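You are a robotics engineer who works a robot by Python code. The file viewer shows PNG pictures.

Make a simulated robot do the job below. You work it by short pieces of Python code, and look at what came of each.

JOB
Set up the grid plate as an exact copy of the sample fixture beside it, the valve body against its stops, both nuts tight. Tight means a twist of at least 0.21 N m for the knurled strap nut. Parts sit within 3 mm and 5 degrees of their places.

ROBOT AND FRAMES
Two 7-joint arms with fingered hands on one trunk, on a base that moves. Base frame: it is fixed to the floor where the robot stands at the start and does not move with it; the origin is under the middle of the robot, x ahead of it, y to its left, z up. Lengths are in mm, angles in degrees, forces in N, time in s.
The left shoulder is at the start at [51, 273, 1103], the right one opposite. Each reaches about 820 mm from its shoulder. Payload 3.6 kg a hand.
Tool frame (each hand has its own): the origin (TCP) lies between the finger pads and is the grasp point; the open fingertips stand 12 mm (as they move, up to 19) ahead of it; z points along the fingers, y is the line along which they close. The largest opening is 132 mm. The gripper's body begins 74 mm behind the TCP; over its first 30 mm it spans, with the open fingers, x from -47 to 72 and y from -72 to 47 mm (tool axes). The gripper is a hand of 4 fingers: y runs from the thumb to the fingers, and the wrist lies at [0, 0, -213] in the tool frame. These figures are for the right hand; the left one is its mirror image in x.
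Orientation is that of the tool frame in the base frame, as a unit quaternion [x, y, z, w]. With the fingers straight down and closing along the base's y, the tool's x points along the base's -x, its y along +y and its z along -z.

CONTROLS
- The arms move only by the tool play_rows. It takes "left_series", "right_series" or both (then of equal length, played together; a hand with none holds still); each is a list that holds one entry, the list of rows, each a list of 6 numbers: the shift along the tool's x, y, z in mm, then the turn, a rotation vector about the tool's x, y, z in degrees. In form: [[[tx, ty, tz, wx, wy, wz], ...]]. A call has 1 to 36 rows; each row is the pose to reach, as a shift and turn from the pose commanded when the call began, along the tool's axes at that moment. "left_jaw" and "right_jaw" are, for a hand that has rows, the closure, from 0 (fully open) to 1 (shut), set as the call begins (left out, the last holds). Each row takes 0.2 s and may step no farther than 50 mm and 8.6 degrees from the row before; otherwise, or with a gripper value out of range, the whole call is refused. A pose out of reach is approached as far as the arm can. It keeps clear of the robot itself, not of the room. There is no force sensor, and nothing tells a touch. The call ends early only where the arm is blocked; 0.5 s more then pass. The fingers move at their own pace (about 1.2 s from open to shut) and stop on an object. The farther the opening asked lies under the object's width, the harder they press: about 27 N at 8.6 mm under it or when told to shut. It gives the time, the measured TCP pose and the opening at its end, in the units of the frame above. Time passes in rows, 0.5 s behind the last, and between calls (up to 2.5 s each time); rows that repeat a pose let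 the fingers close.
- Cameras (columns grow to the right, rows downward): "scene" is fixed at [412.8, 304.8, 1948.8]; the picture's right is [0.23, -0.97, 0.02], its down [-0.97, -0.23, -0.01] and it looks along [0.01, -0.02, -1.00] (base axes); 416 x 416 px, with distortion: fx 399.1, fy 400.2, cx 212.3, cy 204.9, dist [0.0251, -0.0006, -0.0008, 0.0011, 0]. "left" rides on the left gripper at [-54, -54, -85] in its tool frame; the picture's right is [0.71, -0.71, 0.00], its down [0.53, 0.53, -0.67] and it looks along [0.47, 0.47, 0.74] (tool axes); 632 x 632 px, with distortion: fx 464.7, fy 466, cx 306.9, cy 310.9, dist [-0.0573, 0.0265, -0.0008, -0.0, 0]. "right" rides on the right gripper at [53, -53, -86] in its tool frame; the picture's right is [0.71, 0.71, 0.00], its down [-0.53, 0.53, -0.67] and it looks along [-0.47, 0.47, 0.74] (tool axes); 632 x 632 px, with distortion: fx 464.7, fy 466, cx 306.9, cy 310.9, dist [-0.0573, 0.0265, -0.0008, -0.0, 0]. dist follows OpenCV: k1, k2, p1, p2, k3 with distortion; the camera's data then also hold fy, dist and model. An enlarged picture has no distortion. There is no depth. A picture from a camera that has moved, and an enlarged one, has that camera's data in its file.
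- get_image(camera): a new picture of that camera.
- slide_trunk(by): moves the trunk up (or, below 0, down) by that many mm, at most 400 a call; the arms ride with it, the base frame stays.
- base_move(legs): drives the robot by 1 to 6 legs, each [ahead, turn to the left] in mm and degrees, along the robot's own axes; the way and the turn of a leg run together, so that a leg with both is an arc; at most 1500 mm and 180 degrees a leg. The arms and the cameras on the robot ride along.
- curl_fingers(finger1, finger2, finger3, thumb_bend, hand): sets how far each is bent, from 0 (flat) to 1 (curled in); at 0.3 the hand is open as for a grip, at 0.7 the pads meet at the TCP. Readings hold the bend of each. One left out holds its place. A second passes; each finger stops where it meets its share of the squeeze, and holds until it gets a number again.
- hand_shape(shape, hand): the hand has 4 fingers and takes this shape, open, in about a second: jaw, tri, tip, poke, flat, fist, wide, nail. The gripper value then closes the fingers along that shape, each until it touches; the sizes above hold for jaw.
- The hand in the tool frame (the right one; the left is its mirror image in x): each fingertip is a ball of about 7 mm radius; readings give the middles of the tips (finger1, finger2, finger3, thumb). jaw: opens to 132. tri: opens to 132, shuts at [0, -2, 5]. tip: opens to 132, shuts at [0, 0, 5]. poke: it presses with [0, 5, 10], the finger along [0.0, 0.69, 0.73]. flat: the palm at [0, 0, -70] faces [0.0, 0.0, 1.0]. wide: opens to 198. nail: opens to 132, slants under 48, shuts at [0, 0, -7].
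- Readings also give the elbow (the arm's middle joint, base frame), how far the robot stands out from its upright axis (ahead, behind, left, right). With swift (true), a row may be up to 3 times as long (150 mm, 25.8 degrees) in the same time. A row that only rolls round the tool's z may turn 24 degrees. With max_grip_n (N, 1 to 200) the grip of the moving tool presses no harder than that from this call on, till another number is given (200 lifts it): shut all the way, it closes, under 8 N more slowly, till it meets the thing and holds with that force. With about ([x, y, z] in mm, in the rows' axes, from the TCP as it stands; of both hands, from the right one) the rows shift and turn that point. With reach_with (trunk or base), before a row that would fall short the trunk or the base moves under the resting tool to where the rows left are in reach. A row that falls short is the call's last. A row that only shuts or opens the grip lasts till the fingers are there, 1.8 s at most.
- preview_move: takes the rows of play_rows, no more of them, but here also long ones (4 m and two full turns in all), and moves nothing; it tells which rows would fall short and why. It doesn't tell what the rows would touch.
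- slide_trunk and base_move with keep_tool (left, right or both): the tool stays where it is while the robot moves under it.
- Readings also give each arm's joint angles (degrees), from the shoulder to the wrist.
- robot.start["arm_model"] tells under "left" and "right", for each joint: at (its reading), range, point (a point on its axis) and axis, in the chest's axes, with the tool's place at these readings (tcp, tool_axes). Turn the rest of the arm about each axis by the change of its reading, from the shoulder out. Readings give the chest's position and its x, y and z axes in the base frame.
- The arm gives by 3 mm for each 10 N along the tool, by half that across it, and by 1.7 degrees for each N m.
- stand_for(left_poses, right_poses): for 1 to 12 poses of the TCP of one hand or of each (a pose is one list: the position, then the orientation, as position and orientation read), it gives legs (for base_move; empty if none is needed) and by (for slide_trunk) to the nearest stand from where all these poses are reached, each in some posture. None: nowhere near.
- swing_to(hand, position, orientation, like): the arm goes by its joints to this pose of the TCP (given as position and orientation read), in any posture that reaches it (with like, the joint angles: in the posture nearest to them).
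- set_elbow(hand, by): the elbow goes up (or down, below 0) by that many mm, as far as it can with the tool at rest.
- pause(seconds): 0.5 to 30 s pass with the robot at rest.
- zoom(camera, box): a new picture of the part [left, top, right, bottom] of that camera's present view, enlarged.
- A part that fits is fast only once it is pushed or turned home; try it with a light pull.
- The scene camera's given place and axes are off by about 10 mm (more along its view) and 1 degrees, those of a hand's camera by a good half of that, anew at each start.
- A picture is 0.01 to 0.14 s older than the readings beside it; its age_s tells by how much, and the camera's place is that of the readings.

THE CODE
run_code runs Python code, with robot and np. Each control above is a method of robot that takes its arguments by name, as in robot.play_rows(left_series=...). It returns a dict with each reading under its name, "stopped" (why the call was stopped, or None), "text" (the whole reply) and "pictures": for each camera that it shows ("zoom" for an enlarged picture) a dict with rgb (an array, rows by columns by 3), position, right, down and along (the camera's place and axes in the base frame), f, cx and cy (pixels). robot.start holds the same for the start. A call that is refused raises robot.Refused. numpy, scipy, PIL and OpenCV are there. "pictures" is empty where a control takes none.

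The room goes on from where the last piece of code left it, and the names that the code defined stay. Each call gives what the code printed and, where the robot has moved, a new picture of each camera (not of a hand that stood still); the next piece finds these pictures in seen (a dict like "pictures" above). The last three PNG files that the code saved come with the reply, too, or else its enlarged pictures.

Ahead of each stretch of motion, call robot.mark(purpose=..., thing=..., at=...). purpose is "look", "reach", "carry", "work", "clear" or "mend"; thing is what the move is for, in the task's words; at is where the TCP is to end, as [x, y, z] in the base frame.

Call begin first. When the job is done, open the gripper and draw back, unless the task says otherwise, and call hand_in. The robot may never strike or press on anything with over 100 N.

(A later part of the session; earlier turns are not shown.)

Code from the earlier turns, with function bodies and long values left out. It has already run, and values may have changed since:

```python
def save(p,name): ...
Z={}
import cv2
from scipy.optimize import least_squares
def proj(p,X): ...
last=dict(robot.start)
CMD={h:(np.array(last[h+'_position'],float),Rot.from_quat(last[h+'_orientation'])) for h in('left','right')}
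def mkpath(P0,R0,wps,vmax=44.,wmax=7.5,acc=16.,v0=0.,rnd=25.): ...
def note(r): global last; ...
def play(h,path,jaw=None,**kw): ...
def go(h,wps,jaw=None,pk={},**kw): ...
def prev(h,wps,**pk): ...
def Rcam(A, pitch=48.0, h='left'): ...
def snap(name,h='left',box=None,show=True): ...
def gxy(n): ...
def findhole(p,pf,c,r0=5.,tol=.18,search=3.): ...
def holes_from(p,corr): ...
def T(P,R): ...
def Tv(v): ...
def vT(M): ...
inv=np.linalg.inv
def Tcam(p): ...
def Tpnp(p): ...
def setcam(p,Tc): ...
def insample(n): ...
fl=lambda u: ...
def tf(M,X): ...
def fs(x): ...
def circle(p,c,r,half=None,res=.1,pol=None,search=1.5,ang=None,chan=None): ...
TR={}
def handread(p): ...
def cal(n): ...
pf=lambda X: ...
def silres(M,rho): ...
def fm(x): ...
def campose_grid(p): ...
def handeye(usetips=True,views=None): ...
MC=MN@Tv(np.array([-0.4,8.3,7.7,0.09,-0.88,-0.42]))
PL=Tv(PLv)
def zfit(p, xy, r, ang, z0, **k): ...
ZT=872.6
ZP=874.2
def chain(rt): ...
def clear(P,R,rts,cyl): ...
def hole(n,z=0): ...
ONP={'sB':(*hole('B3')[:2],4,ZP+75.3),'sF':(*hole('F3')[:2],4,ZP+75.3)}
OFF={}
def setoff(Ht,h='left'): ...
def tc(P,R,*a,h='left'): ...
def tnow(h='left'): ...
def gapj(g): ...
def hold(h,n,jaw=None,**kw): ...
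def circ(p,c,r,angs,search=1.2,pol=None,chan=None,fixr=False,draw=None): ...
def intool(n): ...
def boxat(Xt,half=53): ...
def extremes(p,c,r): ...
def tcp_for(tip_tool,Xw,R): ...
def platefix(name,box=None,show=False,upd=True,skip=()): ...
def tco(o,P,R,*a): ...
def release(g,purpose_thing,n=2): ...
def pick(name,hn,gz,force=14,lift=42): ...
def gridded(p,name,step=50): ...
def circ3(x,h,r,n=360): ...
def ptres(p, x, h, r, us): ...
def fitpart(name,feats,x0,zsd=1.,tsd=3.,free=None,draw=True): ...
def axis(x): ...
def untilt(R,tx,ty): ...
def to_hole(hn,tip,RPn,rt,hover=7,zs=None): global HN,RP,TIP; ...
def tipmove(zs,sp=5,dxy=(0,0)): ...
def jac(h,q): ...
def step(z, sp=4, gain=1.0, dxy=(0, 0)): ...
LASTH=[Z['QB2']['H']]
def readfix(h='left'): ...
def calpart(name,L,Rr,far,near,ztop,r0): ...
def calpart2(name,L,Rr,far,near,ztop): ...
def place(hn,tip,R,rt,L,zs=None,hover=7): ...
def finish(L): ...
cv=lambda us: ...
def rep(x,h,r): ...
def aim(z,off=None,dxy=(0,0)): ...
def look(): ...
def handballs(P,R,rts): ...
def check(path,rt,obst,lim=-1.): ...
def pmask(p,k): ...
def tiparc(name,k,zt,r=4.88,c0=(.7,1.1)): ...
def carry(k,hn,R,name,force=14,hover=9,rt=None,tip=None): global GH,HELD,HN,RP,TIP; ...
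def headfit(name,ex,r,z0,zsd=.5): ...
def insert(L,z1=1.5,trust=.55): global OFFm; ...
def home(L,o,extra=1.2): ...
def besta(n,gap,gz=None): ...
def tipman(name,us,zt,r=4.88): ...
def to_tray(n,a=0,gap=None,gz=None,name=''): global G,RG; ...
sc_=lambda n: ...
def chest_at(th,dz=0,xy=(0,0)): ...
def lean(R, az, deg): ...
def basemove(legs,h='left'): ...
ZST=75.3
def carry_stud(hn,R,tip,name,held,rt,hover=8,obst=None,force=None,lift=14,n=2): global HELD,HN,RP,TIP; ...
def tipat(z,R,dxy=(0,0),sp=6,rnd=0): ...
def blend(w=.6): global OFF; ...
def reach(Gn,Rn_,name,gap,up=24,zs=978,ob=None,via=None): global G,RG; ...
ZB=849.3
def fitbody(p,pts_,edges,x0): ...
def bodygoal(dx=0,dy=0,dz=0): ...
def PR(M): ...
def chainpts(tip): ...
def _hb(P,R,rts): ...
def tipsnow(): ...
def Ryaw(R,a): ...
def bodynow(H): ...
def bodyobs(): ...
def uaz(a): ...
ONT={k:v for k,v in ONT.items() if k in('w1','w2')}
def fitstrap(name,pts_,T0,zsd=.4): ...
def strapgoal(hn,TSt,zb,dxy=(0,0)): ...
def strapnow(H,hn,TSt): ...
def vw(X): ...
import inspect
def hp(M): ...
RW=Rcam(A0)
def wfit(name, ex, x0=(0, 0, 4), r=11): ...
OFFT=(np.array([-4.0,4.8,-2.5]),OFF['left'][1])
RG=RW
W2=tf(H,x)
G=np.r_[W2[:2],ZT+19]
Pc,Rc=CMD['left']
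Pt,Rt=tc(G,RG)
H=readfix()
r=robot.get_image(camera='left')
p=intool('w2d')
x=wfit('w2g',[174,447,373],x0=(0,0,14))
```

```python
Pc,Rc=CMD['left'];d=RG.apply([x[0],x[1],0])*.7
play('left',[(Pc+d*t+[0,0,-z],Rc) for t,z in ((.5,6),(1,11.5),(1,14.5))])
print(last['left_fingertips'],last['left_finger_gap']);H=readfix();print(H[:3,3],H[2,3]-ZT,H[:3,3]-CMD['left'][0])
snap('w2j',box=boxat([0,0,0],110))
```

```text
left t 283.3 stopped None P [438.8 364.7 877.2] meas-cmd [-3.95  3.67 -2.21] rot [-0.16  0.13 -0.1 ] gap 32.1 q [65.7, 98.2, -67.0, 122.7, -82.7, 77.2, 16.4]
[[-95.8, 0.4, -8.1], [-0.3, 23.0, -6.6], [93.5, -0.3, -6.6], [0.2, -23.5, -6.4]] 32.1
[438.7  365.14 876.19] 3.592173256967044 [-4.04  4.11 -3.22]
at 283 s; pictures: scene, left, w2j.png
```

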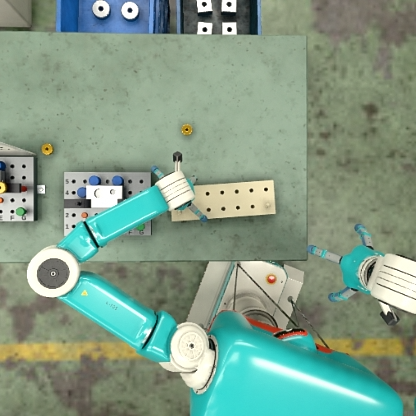

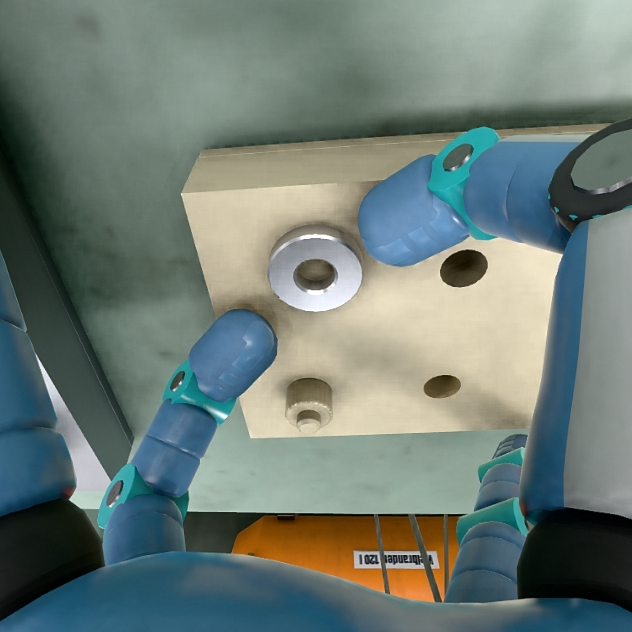

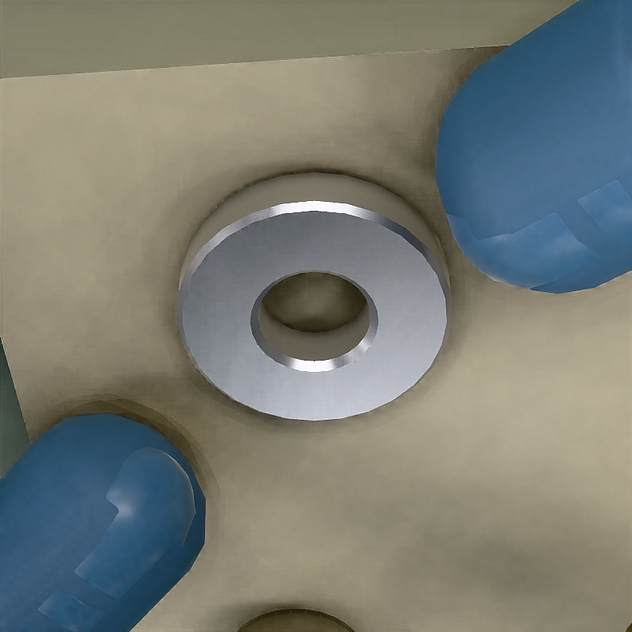

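```python
x=wfit('w2j',[177,452,421],x0=(0,0,0))
Pc,Rc=CMD['left'];d=RG.apply([x[0],x[1],0])*.5
play('left',[(Pc+d+[0,0,-3.5],Rc)])
print(last['left_fingertips'],last['left_finger_gap']);H=readfix();print(H[:3,3],H[2,3]-ZT,H[:3,3]-CMD['left'][0])
snap('w2k',box=boxat([0,0,0],110))
```

```text
rim centre [-0.05  0.04 -0.45] top edge px 202.0820025807571
left t 284.0 stopped None P [438.1 364.9 872.4] meas-cmd [-4.64  3.84 -3.51] rot [-0.06  0.19 -0.16] gap 32.1 q [65.3, 98.1, -67.1, 122.6, -83.0, 76.8, 16.3]
[[-95.8, 0.4, -8.1], [-0.3, 23.0, -6.6], [93.5, -0.3, -6.6], [0.2, -23.5, -6.4]] 32.1
[438.96 365.94 872.8 ] 0.19942454176612046 [-3.79  4.88 -3.11]
at 284 s; pictures: scene, w2k.png
```

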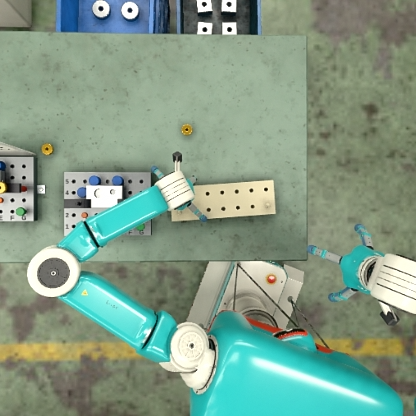

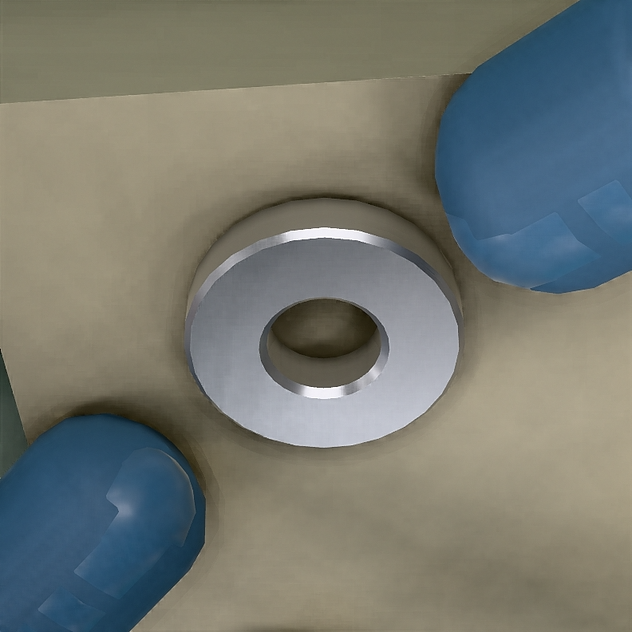

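```python
x=wfit('w2k',[185,464,447],x0=(0,0,0))
Pc,Rc=CMD['left'];d=RG.apply([x[0],x[1],0])*.6
play('left',[(Pc+d+[0,0,-2.2],Rc)])
print(last['left_fingertips'],last['left_finger_gap']);H=readfix();print(H[:3,3],H[2,3]-ZT,H[:3,3]-CMD['left'][0])
snap('w2l',box=boxat([0,0,0],110))
```

```text
rim centre [ 0.96 -0.07 -3.02] top edge px 228.63876990492815
left t 284.5 stopped None P [437.8 364.1 872.7] meas-cmd [-4.67  3.55 -1.01] rot [-0.16  0.13 -0.  ] gap 32.5 q [65.3, 97.9, -67.1, 122.7, -83.2, 76.7, 16.7]
[[-95.8, 0.4, -8.1], [-0.3, 23.0, -6.6], [93.5, -0.3, -6.6], [0.1, -22.4, -6.0]] 32.5
[437.36 364.45 872.89] 0.29044601330213027 [-5.11  3.9  -0.82]
at 285 s; pictures: scene, w2l.png
```

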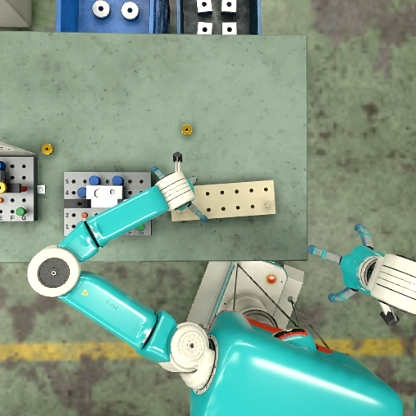

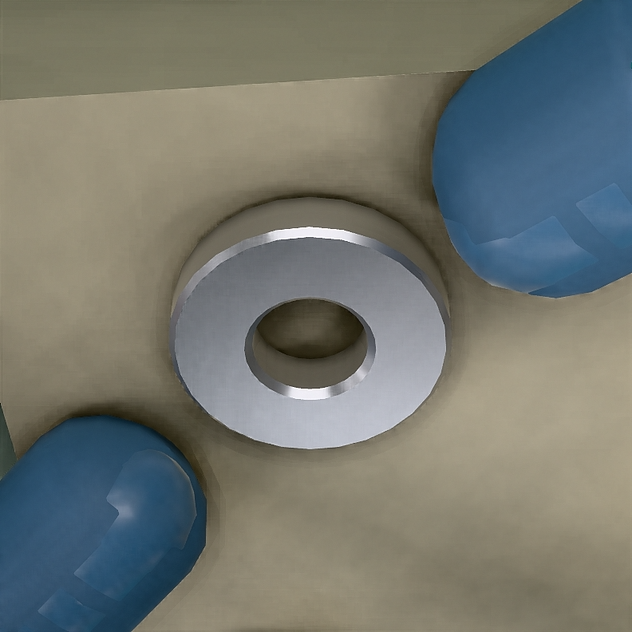

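```python
x=wfit('w2l',[170,451,449],x0=(0,0,0))
hold('left',2,jaw=1,max_grip_n=5);print(last['left_fingertips'])
snap('w2m',box=boxat([0,0,0],110))
```

```text
rim centre [-0.1   0.42 -3.71] top edge px 229.2140983943843
left t 285.4 stopped None P [437.2 364.5 871.4] meas-cmd [-5.27  3.95 -2.31] rot [-0.1   0.03 -0.16] gap 19.4 q [65.3, 97.9, -67.1, 122.7, -83.1, 76.8, 16.7]
[[-95.8, 0.4, -8.1], [0.4, 16.1, -7.6], [93.4, -0.2, -6.1], [0.6, -16.5, -6.8]]
at 285 s; pictures: scene, left, w2m.png
```

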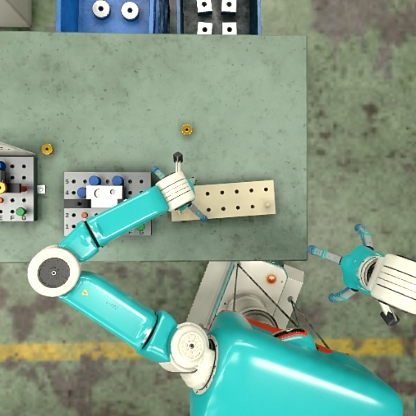

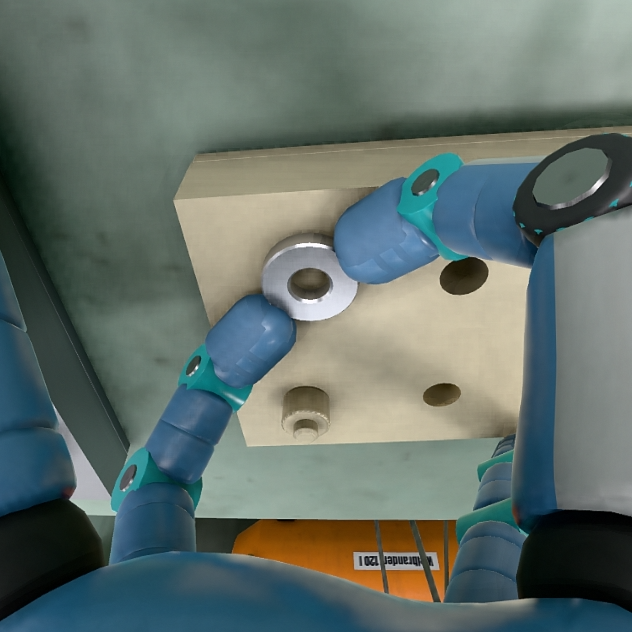

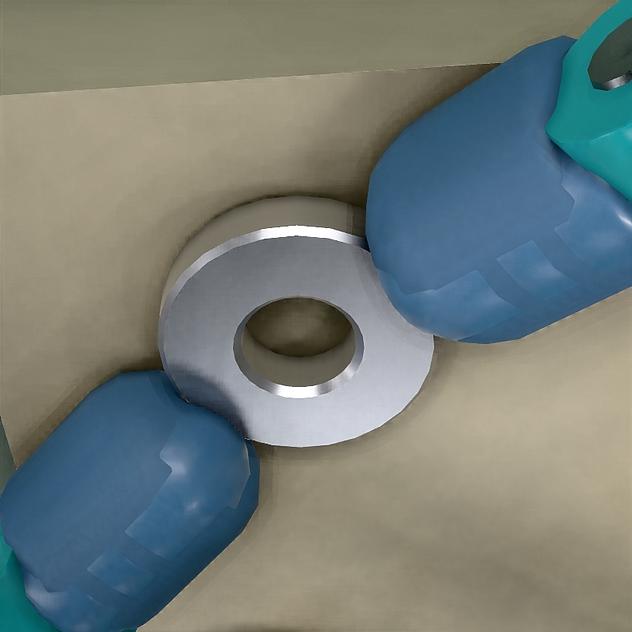

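```python
Pc,Rc=CMD['left']
robot.mark(purpose='carry',thing='second washer onto stud B3',at=[float(v) for v in hole('B3',50)])
play('left',[(Pc+[0,0,z],Rc) for z in (4,9)]);print(last['left_fingertips'])
snap('w2n',box=boxat([0,0,0],110))
```

```text
left t 286.3 stopped None P [437.7 365.5 879.8] meas-cmd [-4.77  4.95 -2.91] rot [-0.1   0.03 -0.  ] gap 18.7 q [65.9, 98.4, -66.4, 122.7, -82.1, 77.8, 16.3]
[[-87.3, 0.0, -1.9], [0.2, 15.0, -7.3], [86.2, -0.3, -1.9], [0.3, -15.2, -8.1]]
at 286 s; pictures: scene, left, w2n.png
```

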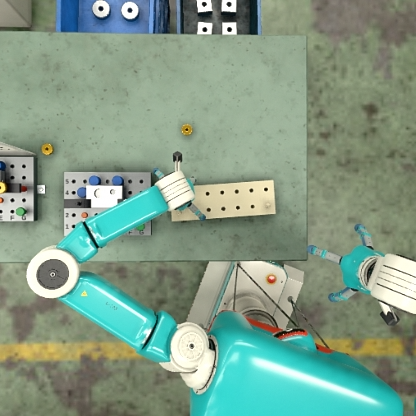

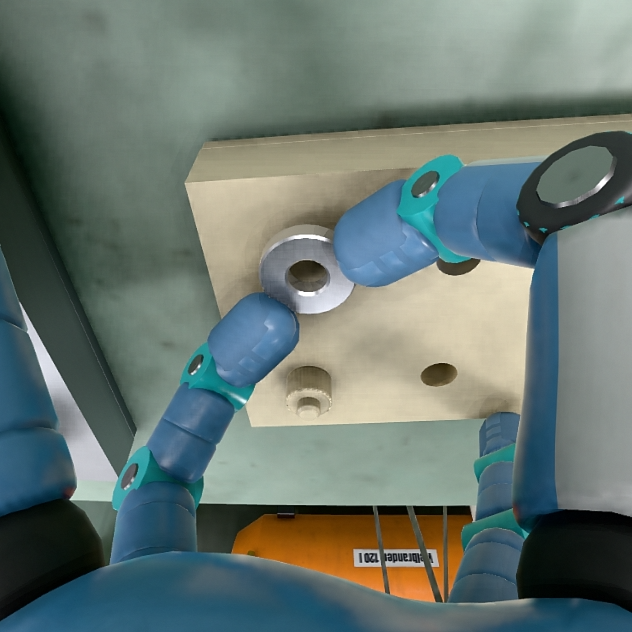

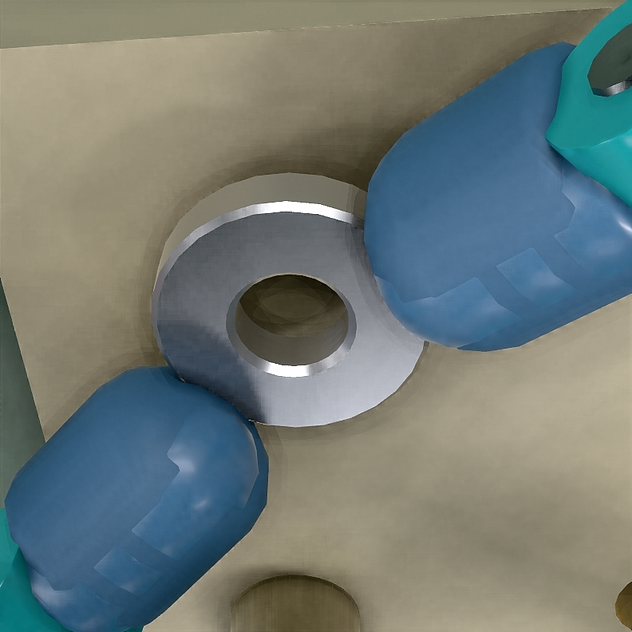

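```python
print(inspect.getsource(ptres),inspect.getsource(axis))
snap('w2o',box=boxat([-1,0,-1],60))
```

```text
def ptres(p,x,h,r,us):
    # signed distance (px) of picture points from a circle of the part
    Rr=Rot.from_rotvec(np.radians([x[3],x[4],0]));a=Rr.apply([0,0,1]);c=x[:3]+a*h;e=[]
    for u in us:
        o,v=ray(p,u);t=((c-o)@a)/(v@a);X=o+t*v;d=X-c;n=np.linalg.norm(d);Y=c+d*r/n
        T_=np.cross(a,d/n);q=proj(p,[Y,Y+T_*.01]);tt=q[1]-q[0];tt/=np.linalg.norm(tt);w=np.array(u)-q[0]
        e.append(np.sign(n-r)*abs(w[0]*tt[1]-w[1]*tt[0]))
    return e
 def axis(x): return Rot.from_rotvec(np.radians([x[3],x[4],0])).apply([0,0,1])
at 286 s; pictures: w2o.png
```

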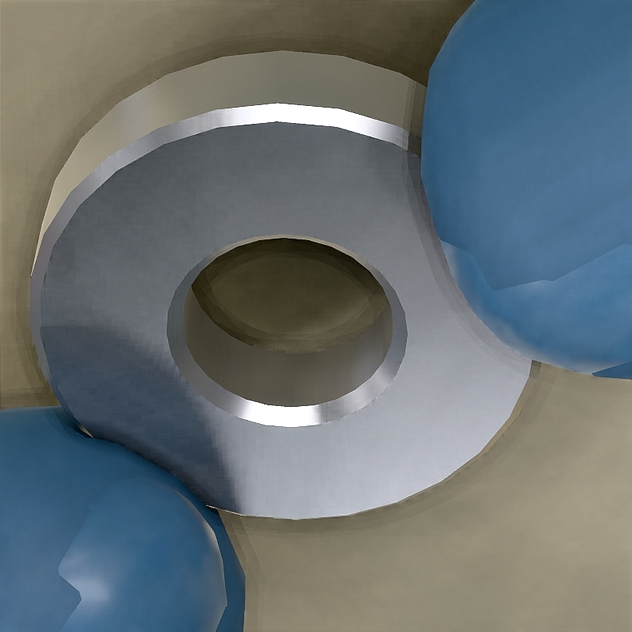

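```python
x=fitpart('w2o',[(0,10.4,[(277,122),(171,148),(41,320),(386,143),(300,516)]),(.6,11,[(277,103),(30,305),(163,130),(389,124)]),(4.4,11,[(280,50),(167,76),(389,71)]),(0,5.1,[(167,325),(408,335),(290,427),(285,234)]),(.6,4.5,[(186,322),(392,330),(290,407)])],[-1,0,-3,0,0],zsd=3,tsd=10)
x0=fitpart('w2c',[(0,10.4,[(305,125),(116,285),(497,283),(305,446)]),(.6,11,[(305,110),(107,280),(505,280)]),(4.4,11,[(305,73)]),(0,5.1,[(214,292),(399,290),(306,372),(306,215)]),(.6,4.5,[(224,287),(387,287),(306,357)])],[-1,0,12,0,0],zsd=3,tsd=10)
```

```text
w2o pose [-2.27  0.31 -3.15  0.37  0.68] rms 1.29 sd [0.1  0.12 0.21 0.49 0.42]
w2c pose [-1.37 -0.66 12.02 -1.64 -1.99] rms 0.47 sd [0.13 0.16 0.33 1.66 1.91]
at 286 s; pictures: none, as the robot has not moved
```

```python
note(robot.pause(seconds=1.0));print(last['left_fingertips'],last['left_finger_gap'],last['time'])
snap('w2p',box=boxat([-1,0,-1],60))
a=Z['w2o']['rgb'].astype(np.float32).mean(2)[200:450,140:430];b=Z['w2p']['rgb'].astype(np.float32).mean(2)[200:450,140:430]
print(cv2.phaseCorrelate(a,b))
```

```text
[[-85.6, 0.3, -2.6], [0.2, 15.0, -7.3], [86.2, -0.3, -1.9], [0.3, -15.2, -8.1]] 18.7 287.3
((0.004989532154723975, -0.006840266411785478), 0.9719125940958658)
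at 287 s; pictures: scene, w2p.png
```

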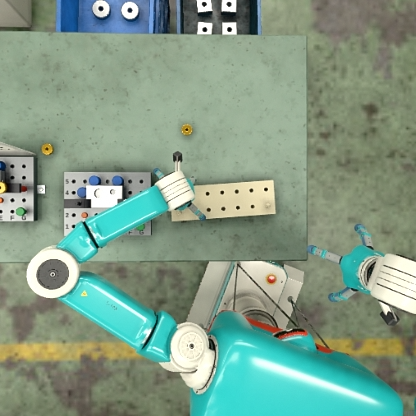

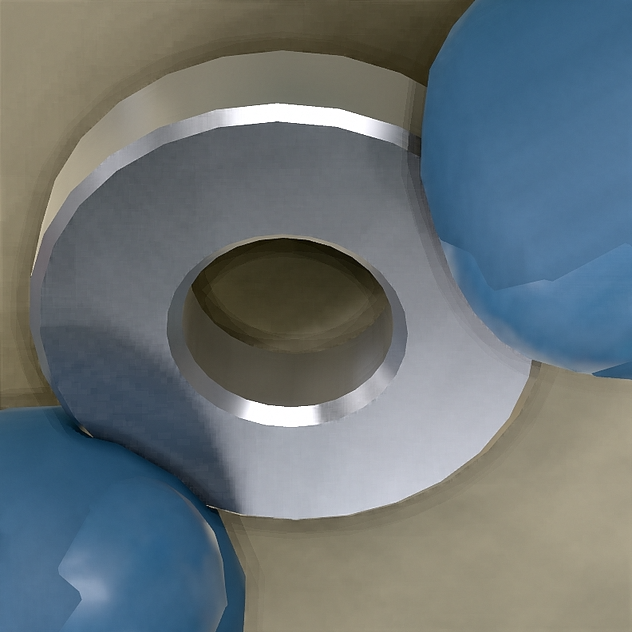

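```python
ONT.pop('w2');TIP=x[:3]+[0,0,5];HN='B3';RP=RW
OFF['left']=(np.array([-4.5,4.3,-2.8]),OFF['left'][1]);OFFP=(np.array([-3.8,4.5,-1.7]),OFF['left'][1])
Hv=tcp_for(TIP,hole('B3',ZST+4),RP);Pn,Rn=tnow()
wp=[tc(Pn+[0,0,12],Rn,10,0),tc(np.r_[Pn[:2],974],Rn,30,35),tco(OFFP,np.r_[Hv[:2],974],RP,36,12),tco(OFFP,Hv,RP,10)]
path=mkpath(*CMD['left'],wp,acc=10)
print(np.array([tf(inv(PL),p+OFFP[0]) for p,_ in path]));prev('left',wp)
robot.mark(purpose='carry',thing='second washer onto stud B3',at=[float(v) for v in hole('B3',51)])
play('left',path);OFF['left']=OFFP
look();snap('w2q',box=boxat([-1,0,-1],60));print(last['left_fingertips'])
```

```text
[[193.22  25.15  14.55]
 [193.22  25.15  26.21]
 [193.22  25.15  46.93]
 [192.51  25.08  75.21]
 [181.81  23.95  94.46]
 [153.39  20.95 100.73]
 [117.71  17.18 100.57]
 [ 82.03  13.41 100.41]
 [ 46.35   9.65 100.26]
 [ 10.67   5.88 100.1 ]
 [-22.39   2.39  99.96]
 [-45.95  -0.1   99.85]
 [-56.55  -1.22  96.65]
 [-58.17  -1.39  88.3 ]
 [-58.17  -1.39  81.15]]
14 rows; every row is in reach
left fingertips at the last pose, as now bent (base frame): [[400.0, 676.0, 956.0], [341.0, 611.0, 961.0], [309.0, 530.0, 956.0], [368.0, 595.0, 962.0]]
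left t 290.8 stopped None P [356.6 602.9 955. ] meas-cmd [-2.55  3.69 -2.05] rot [ 0.42 -0.2  -0.16] gap 18.8 q [65.8, 130.0, -78.1, 103.6, -65.7, 77.2, -36.2]
QB3 ['A1', 'A4', 'D1'] rms 0.65 vs read [ 0.11 -0.41  0.03 -0.03  0.05 -0.04] sd [0.16 0.06 0.17]
   tip off hole [ 0.88  1.51 79.74] offset [-2.14  3.98 -1.27]
[[-85.6, 0.3, -2.6], [0.2, 15.0, -7.3], [86.2, -0.3, -1.9], [0.3, -15.2, -8.1]]
at 291 s; pictures: scene, left, w2q.png
```

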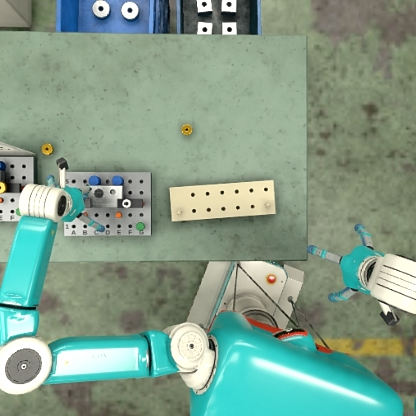

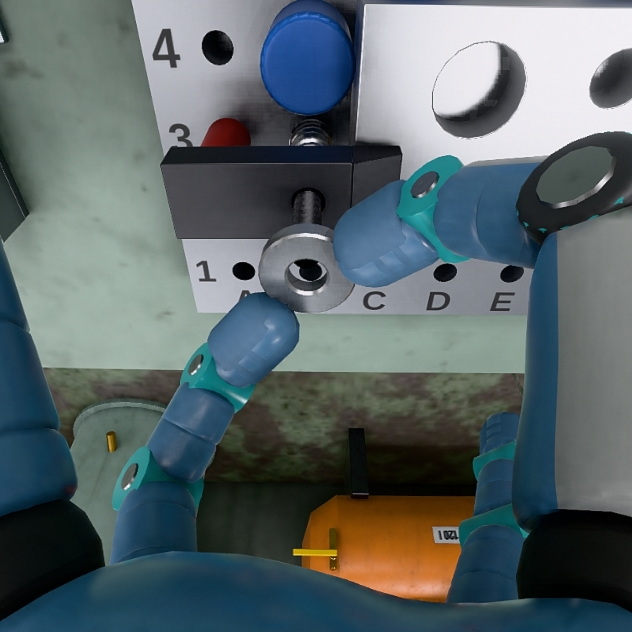

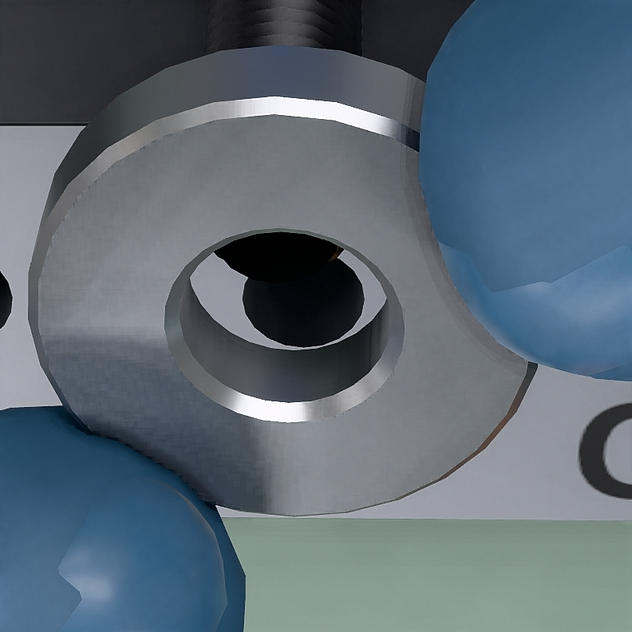

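```python
x=fitpart('w2q',[(0,10.4,[(275,115),(167,142),(38,318),(386,136),(300,513)]),(.6,11,[(275,97),(28,303),(160,124),(389,117)]),(4.4,11,[(277,46),(164,72),(389,66)]),(0,5.1,[(164,320),(404,330),(288,422),(282,229)]),(.6,4.5,[(183,318),(389,326),(288,402)])],[-1,0,-3,0,0],zsd=3,tsd=10)
TIP=x[:3]+axis(x)*5
H=LASTH[0];print('tip off',tf(inv(PL),tf(H,TIP))-gxy('B3'))
p=setcam(Z['w2q'],H@MC)
print('stud top ring',extremes(p,hole('B3',ZST),3),extremes(p,hole('B3',ZST-1),4),extremes(p,hole('B3',ZST-13),4))
for sk in (('A1',),('A4',),('D1',)):
    H2=platefix('tmp',upd=False,skip=sk);print(tf(inv(PL),tf(H2,TIP))-gxy('B3'))
```

```text
w2q pose [-2.33  0.44 -2.72 -0.89  0.63] rms 1.11 sd [0.1  0.12 0.21 0.51 0.43]
tip off [ 0.73  1.38 79.32]
stud top ring [206.48 337.88 285.55 177.61] [185.71 359.77 289.99 146.4 ] [198.09 359.26 148.23   9.14]
tmp ['A4', 'D1'] rms 0.01 vs read [ 0.16 -0.37 -0.05  0.01  0.   -0.02] sd [0.16 0.18 0.17]
[ 0.75  1.32 79.4 ]
tmp ['A1', 'D1'] rms 0.02 vs read [ 0.25 -0.35  0.04 -0.   -0.01 -0.03] sd [0.19 0.22 0.14]
[ 0.8   1.24 79.3 ]
tmp ['A1', 'A4'] rms 0.03 vs read [ 0.17 -0.41 -0.1   0.01 -0.   -0.05] sd [0.17 0.14 0.21]
[ 0.78  1.33 79.45]
at 291 s; pictures: none, as the robot has not moved
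```

```python
o0=OFF['left'];setoff(LASTH[0]);o1=OFF['left'];OFF['left']=(o0[0]*.3+o1[0]*.7,o0[1])
go('left',[tipat(ZST+1.5,RP,sp=3),tipat(ZST-2,RP,sp=2.5)])
look();snap('w2r',box=boxat([-1,0,-1],60));print(last['left_fingertips'])
```

```text
offset [-2.14  3.98 -1.27] [ 0.39 -0.2  -0.09]
left t 291.9 stopped None P [354.  603.3 949.3] meas-cmd [-4.15  3.83 -1.88] rot [ 0.38 -0.36 -0.  ] gap 18.8 q [65.4, 130.3, -79.0, 104.3, -65.8, 75.7, -36.2]
QB3 ['A1', 'A4', 'D1'] rms 0.12 vs read [ 0.11 -0.81 -0.28 -0.06 -0.    0.04] sd [0.13 0.06 0.14]
   tip off hole [ 0.28 -0.98 72.84] offset [-3.55  3.63 -1.88]
[[-85.6, 0.3, -2.6], [0.2, 15.0, -7.3], [86.2, -0.3, -1.9], [0.3, -15.2, -8.1]]
at 292 s; pictures: scene, left, w2r.png
```

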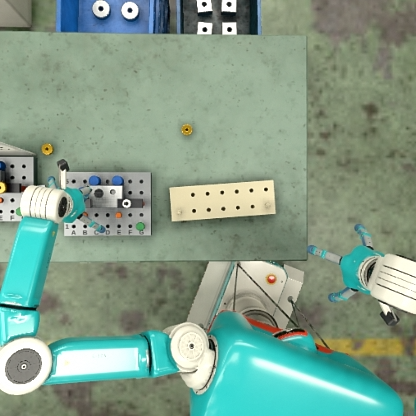

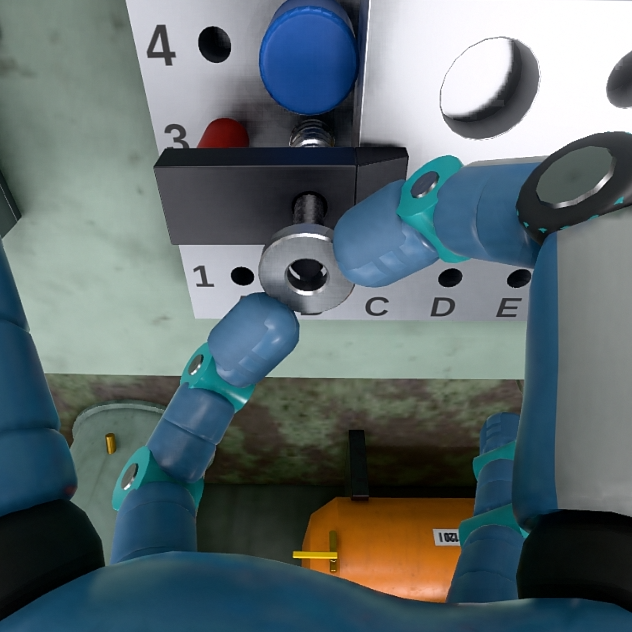

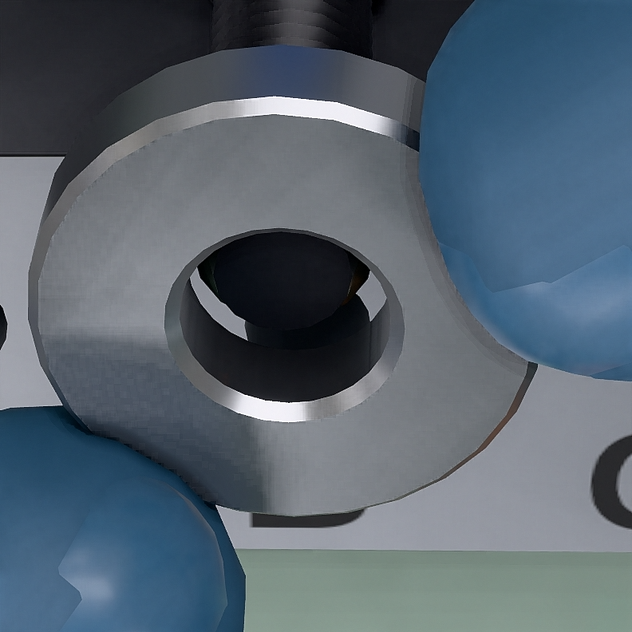

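```python
o0=OFF['left'];o1=LASTH[0][:3,3]-CMD['left'][0];OFF['left']=(o0[0]*.55+o1*.45,o0[1])
go('left',[tipat(66,RP,sp=4),tipat(50.5,RP,sp=7)])
look();snap('w2s',box=boxat([-1,0,-1],90));print(last['left_fingertips'])
```

```text
left t 293.4 stopped None P [352.2 603.1 927.3] meas-cmd [-6.36  3.4  -1.29] rot [ 0.32 -0.26 -0.  ] gap 18.1 q [64.0, 129.4, -81.7, 105.2, -66.5, 71.5, -36.1]
QB3 ['A4', 'C1', 'D1'] rms 0.09 vs read [-0.5  -1.07 -0.28 -0.02  0.    0.04] sd [0.1  0.08 0.15]
   tip off hole [-0.09 -1.36 49.82] offset [-4.4   3.67 -2.32]
[[-85.6, 0.3, -2.6], [-0.1, 14.4, -8.0], [84.3, -0.6, -0.7], [0.5, -16.5, -7.8]]
at 293 s; pictures: scene, left, w2s.png
```

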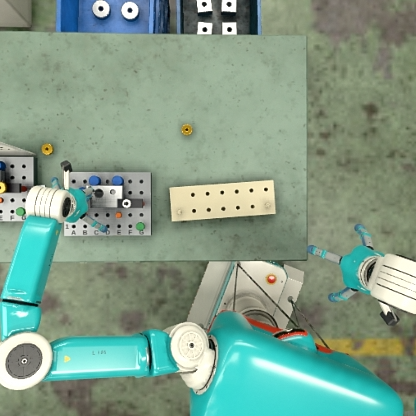

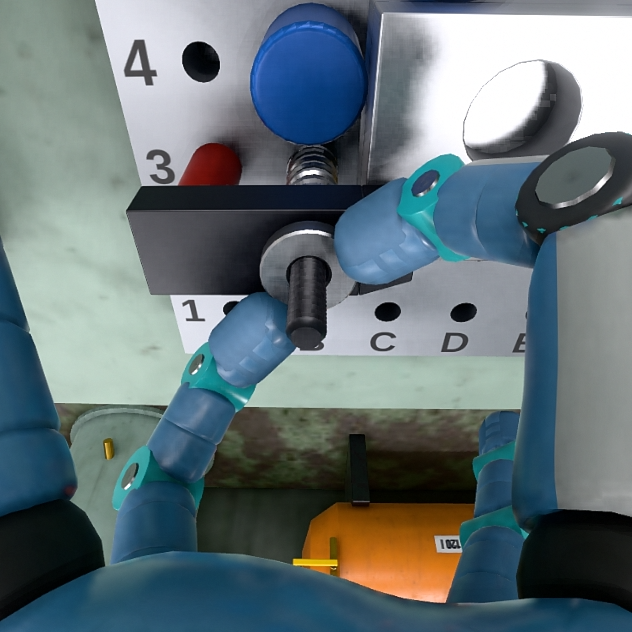

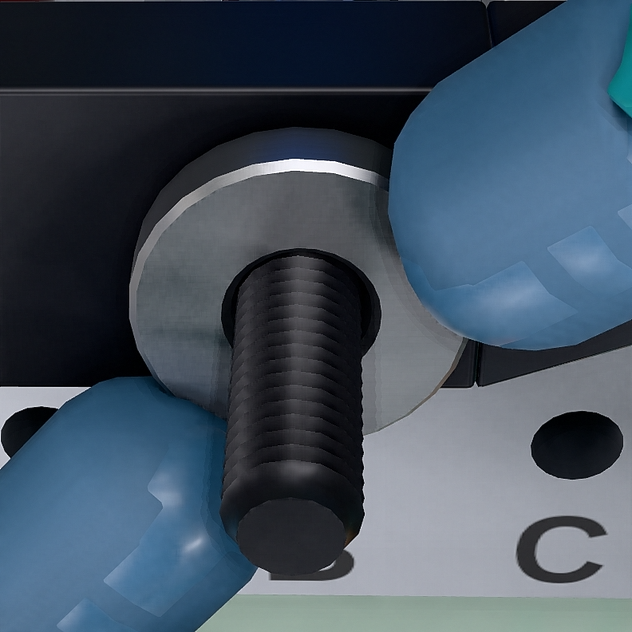

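```python
release(32,'washer on stud B3')
H=platefix('Pw',upd=False,show=True)
snap('bd1',box=[290,0,450,160])
p=setcam(Z['bd1'],H@MC)
o=p['rgb'].copy()
for X,z,c in ((-46.5,37,(255,0,0)),(-46.5,24.5,(0,255,0)),(-46.5,12,(255,255,0))):
    for u in proj(p,tf(PL,np.array([[X,y,z] for y in np.arange(0,50,1.5)]))):cv2.circle(o,(int(round(u[0])),int(round(u[1]))),1,c,-1)
t=np.linspace(0,2*np.pi,60)
for u in proj(p,tf(PL,np.c_[-60+13.5*np.cos(t),30+13.5*np.sin(t),0*t+24.5])):cv2.circle(o,(int(round(u[0])),int(round(u[1]))),1,(255,0,255),-1)
save(o,'ov.png')
```

```text
left t 294.7 stopped None P [354.3 603.9 926.1] meas-cmd [-4.26  4.2  -2.49] rot [ 0.32 -0.26 -0.  ] gap 32.1 q [64.0, 129.3, -81.6, 105.1, -66.5, 71.5, -36.0]
Pw ['A4', 'C1', 'D1'] rms 0.18 vs read [-0.01 -1.45 -0.25 -0.03 -0.01  0.01] sd [0.1  0.08 0.15]
at 295 s; pictures: scene, left, Pw.png, bd1.png, ov.png
```

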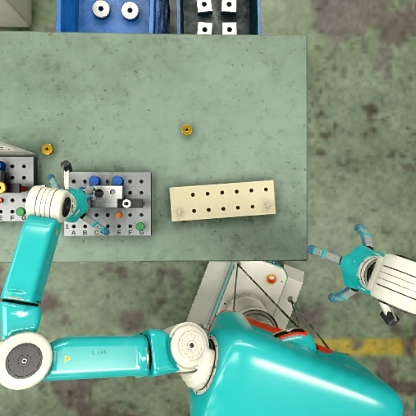

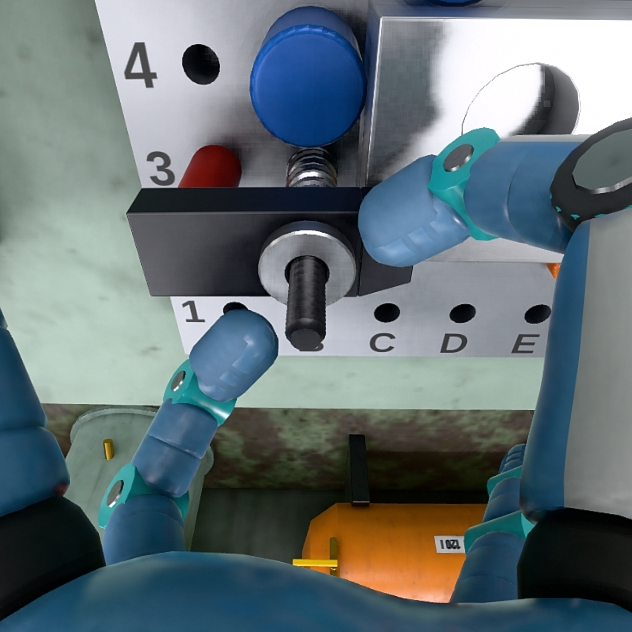

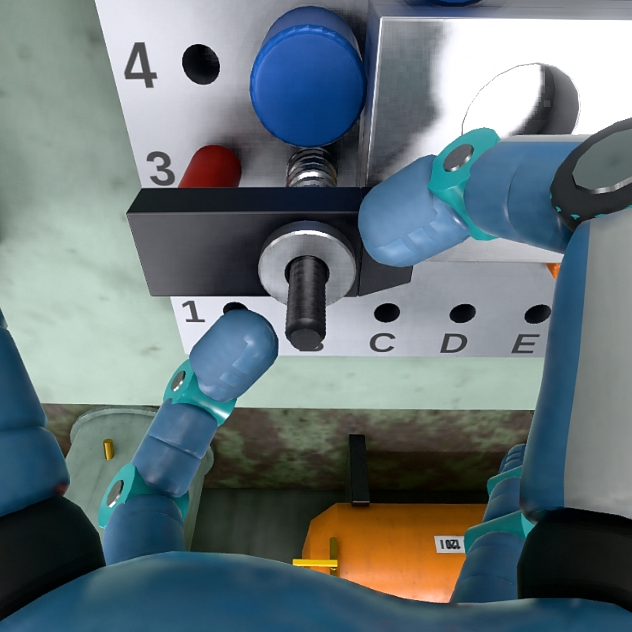

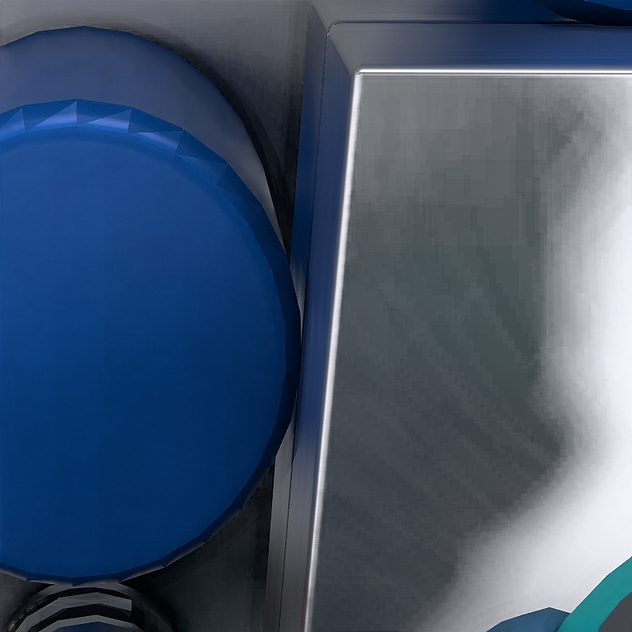

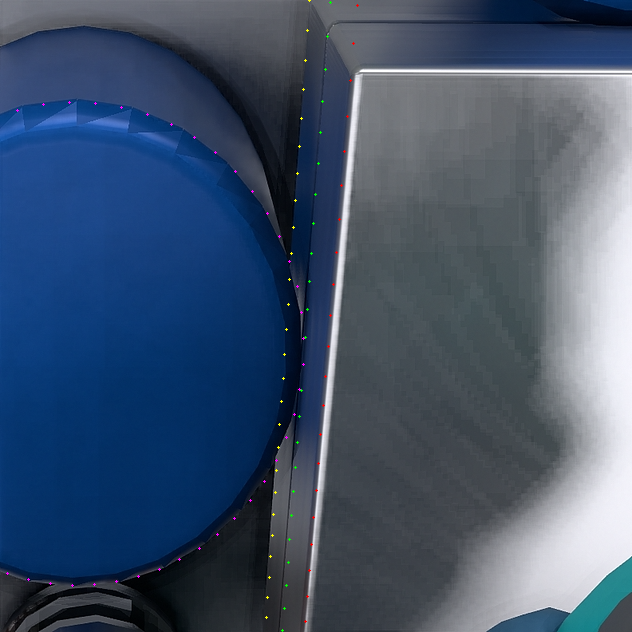

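```python
def edge_profile(p,H,Xs,z=37,Y0=46.5,span=2.5):
    q=setcam(p,H@MC);im=p['rgb'].astype(np.float32).mean(2);out=[]
    ys=np.arange(Y0-span,Y0+span,.02)
    for X in Xs:
        uv=proj(q,tf(PL,np.c_[0*ys+X,ys,0*ys+z])).astype(np.float32)
        if uv.min()<1 or uv.max()>630:continue
        pr=cv2.remap(im,uv[None,:,0],uv[None,:,1],cv2.INTER_LINEAR)[0];pr=np.convolve(pr,np.ones(7)/7,'same')
        g=-np.diff(pr)[8:-8];out.append((X,round(ys[8+g.argmax()],2),round(float(g.max()),2)))
    return out
print(edge_profile(Z['Pw'],H,np.arange(-42,30,6.)))
print(edge_profile(Z['QF3'],Z['QF3']['H'],np.arange(-18,46,6.)))
snap('bd2',box=[400,0,520,120]);print(edge_profile(Z['bd2'],H,np.arange(-42,-10,3.)))
snap('bd3',box=[512,0,632,120]);print(edge_profile(Z['bd3'],H,np.arange(-20,20,3.)))
save(Z['QF3']['rgb'],'qf3.png')
```

```text
[(np.float64(-42.0), np.float64(46.98), 9.25), (np.float64(-36.0), np.float64(47.0), 10.42), (np.float64(-30.0), np.float64(46.72), 8.24), (np.float64(-24.0), np.float64(46.84), 6.4), (np.float64(-18.0), np.float64(46.82), 9.84), (np.float64(-12.0), np.float64(46.82), 6.11), (np.float64(-6.0), np.float64(46.76), 10.32)]
[(np.float64(0.0), np.float64(46.6), 9.28), (np.float64(6.0), np.float64(46.52), 13.37), (np.float64(12.0), np.float64(46.42), 8.37), (np.float64(18.0), np.float64(46.5), 12.26), (np.float64(24.0), np.float64(46.44), 10.82), (np.float64(30.0), np.float64(46.52), 8.67), (np.float64(36.0), np.float64(46.44), 12.02), (np.float64(42.0), np.float64(46.38), 12.41)]
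[(np.float64(-42.0), np.float64(46.9), 25.51), (np.float64(-39.0), np.float64(46.88), 25.94), (np.float64(-36.0), np.float64(46.86), 26.03), (np.float64(-33.0), np.float64(46.86), 24.92), (np.float64(-30.0), np.float64(46.84), 26.95), (np.float64(-27.0), np.float64(46.82), 23.91), (np.float64(-24.0), np.float64(46.8), 23.35), (np.float64(-21.0), np.float64(46.78), 25.22)]
[(np.float64(-20.0), np.float64(46.78), 24.6), (np.float64(-17.0), np.float64(46.76), 21.64), (np.float64(-14.0), np.float64(46.74), 20.96), (np.float64(-11.0), np.float64(46.72), 21.68), (np.float64(-8.0), np.float64(46.48), 19.64), (np.float64(-5.0), np.float64(46.48), 19.04), (np.float64(-2.0), np.float64(46.46), 19.32)]
at 295 s; pictures: bd2.png, bd3.png, qf3.png
```

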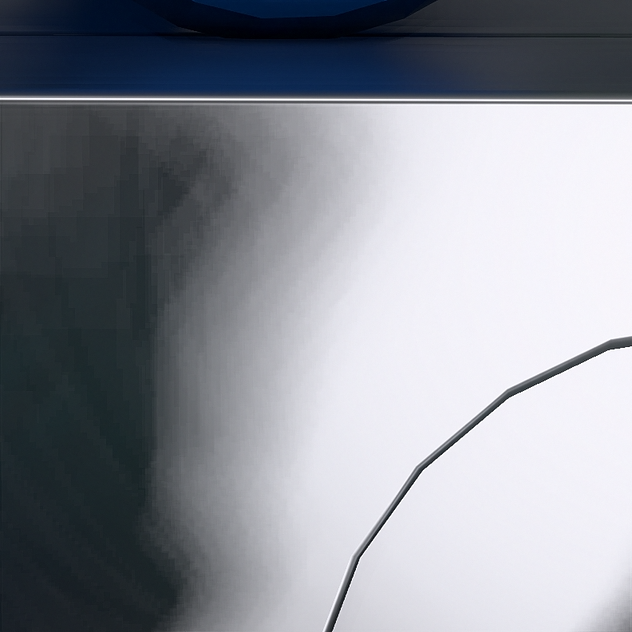

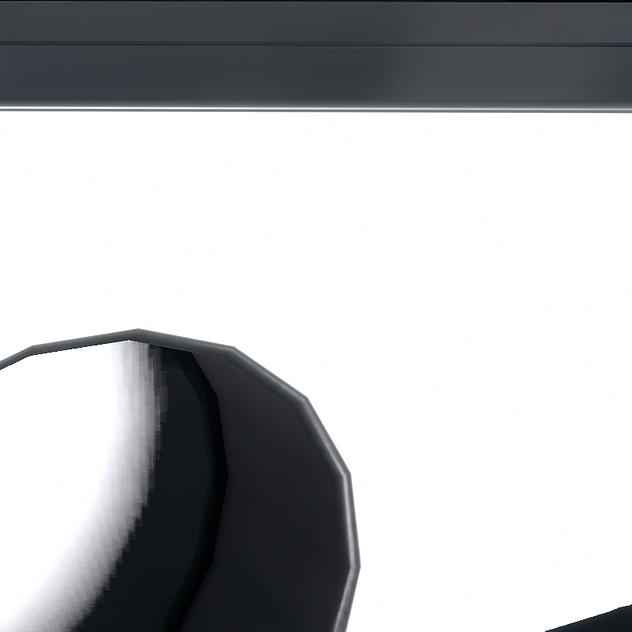

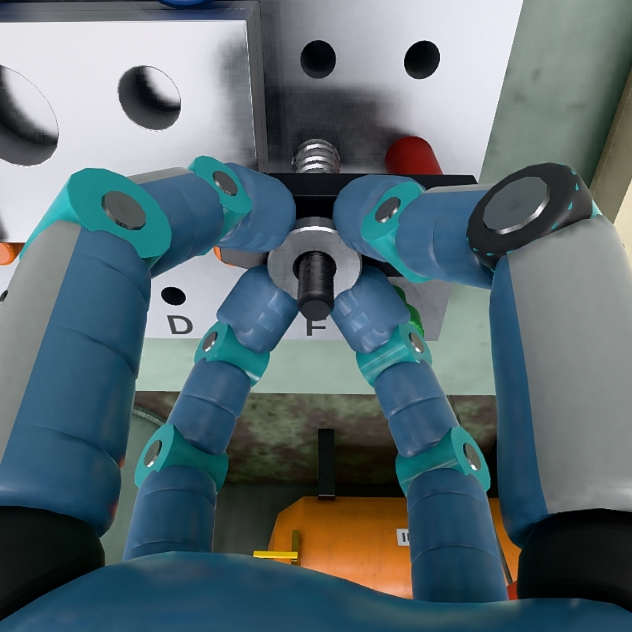

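```python
w=tf(PL,gxy('B3'));ONP['wB']=(w[0],w[1],11,ZP+54)
snap('n1s','scene',box=[166,110,206,150]);snap('n2s','scene',box=[27,129,67,169])
for n,k in (('n1s','n1'),('n2s','n2')):
    p=sc_(n);print(k,TR[k],proj(p,np.array(TR[k]))[0],circ(p,TR[k],15,[(0,358)],search=3,chan=lambda a:a[...,0]-a[...,2]))
```

```text
n1 [615.48 386.57 863.2 ] [216.02 203.19] (array([615.5 , 386.54, 863.2 ]), 14.47, 0.142)
n2 [476.4  740.81 863.2 ] [206.22 206.85] (array([476.48, 740.74, 863.2 ]), 14.409, 0.165)
at 295 s; pictures: n1s.png, n2s.png
```

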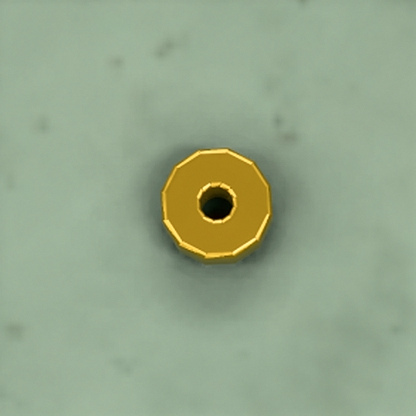

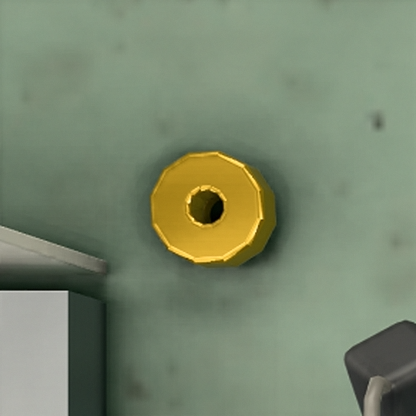

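```python
RN=Rcam(271.8);G=np.r_[TR['n1'][:2],ZB+14.5]
OFFP=(np.array([-3.7,3.9,-1.9]),OFF['left'][1]);OFF['left']=OFFP
Pn,Rn=tnow()
wp=[tc(np.r_[Pn[:2],950],Rn,18,0),tc(np.r_[Pn[:2],985],Rn,None,18),tco(OFFT,np.r_[G[:2]+[-20,15],975],Rcam(262),None,45),tco(OFFT,np.r_[G[:2],ZB+46],RN)]
path=mkpath(*CMD['left'],wp);print(np.array([tf(inv(PL),p+OFFP[0]) for p,_ in path]));prev('left',wp)
```

```text
[[-58.17  -1.89  64.45]
 [-58.17  -1.89  82.22]
 [-55.36   0.21 106.45]
 [-32.8   17.   109.86]
 [ -6.92  36.27 108.89]
 [ 18.96  55.54 107.93]
 [ 44.84  74.81 106.97]
 [ 70.72  94.08 106.  ]
 [ 96.6  113.35 105.04]
 [122.48 132.62 104.08]
 [148.36 151.9  103.12]
 [174.03 171.02 101.67]
 [194.03 186.23  86.8 ]
 [205.39 195.36  56.06]
 [211.15 200.19  32.09]
 [213.65 202.28  21.7 ]]
16 rows; every row is in reach
left fingertips at the last pose, as now bent (base frame): [[544.0, 451.0, 904.0], [599.0, 370.0, 902.0], [685.0, 320.0, 904.0], [630.0, 402.0, 902.0]]
at 295 s; pictures: scene
```

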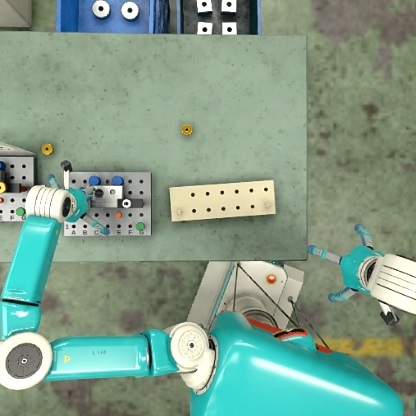

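```python
robot.mark(purpose='reach',thing='first knurled strap nut',at=[float(v) for v in G])
play('left',path)
note(robot.hand_shape(shape='jaw',hand='left'))
H=readfix();setoff(H)
snap('n1a');p=cal('n1a');u=proj(p,np.r_[G[:2],ZB+9])[0];print(u)
snap('n1b',box=[u[0]-75,u[1]-75,u[0]+75,u[1]+75])
```

```text
left t 298.4 stopped None P [614.8 385.9 894.6] meas-cmd [-4.68  4.13 -3.2 ] rot [ 0.26 -0.03  0.18] gap 32.1 q [74.7, 72.3, -66.4, 73.9, -86.1, 89.6, 73.0]
offset [-5.08  4.12 -2.87] [ 0.32 -0.09  0.12]
[319.79 195.19]
at 299 s; pictures: scene, left, n1a.png, n1b.png
```

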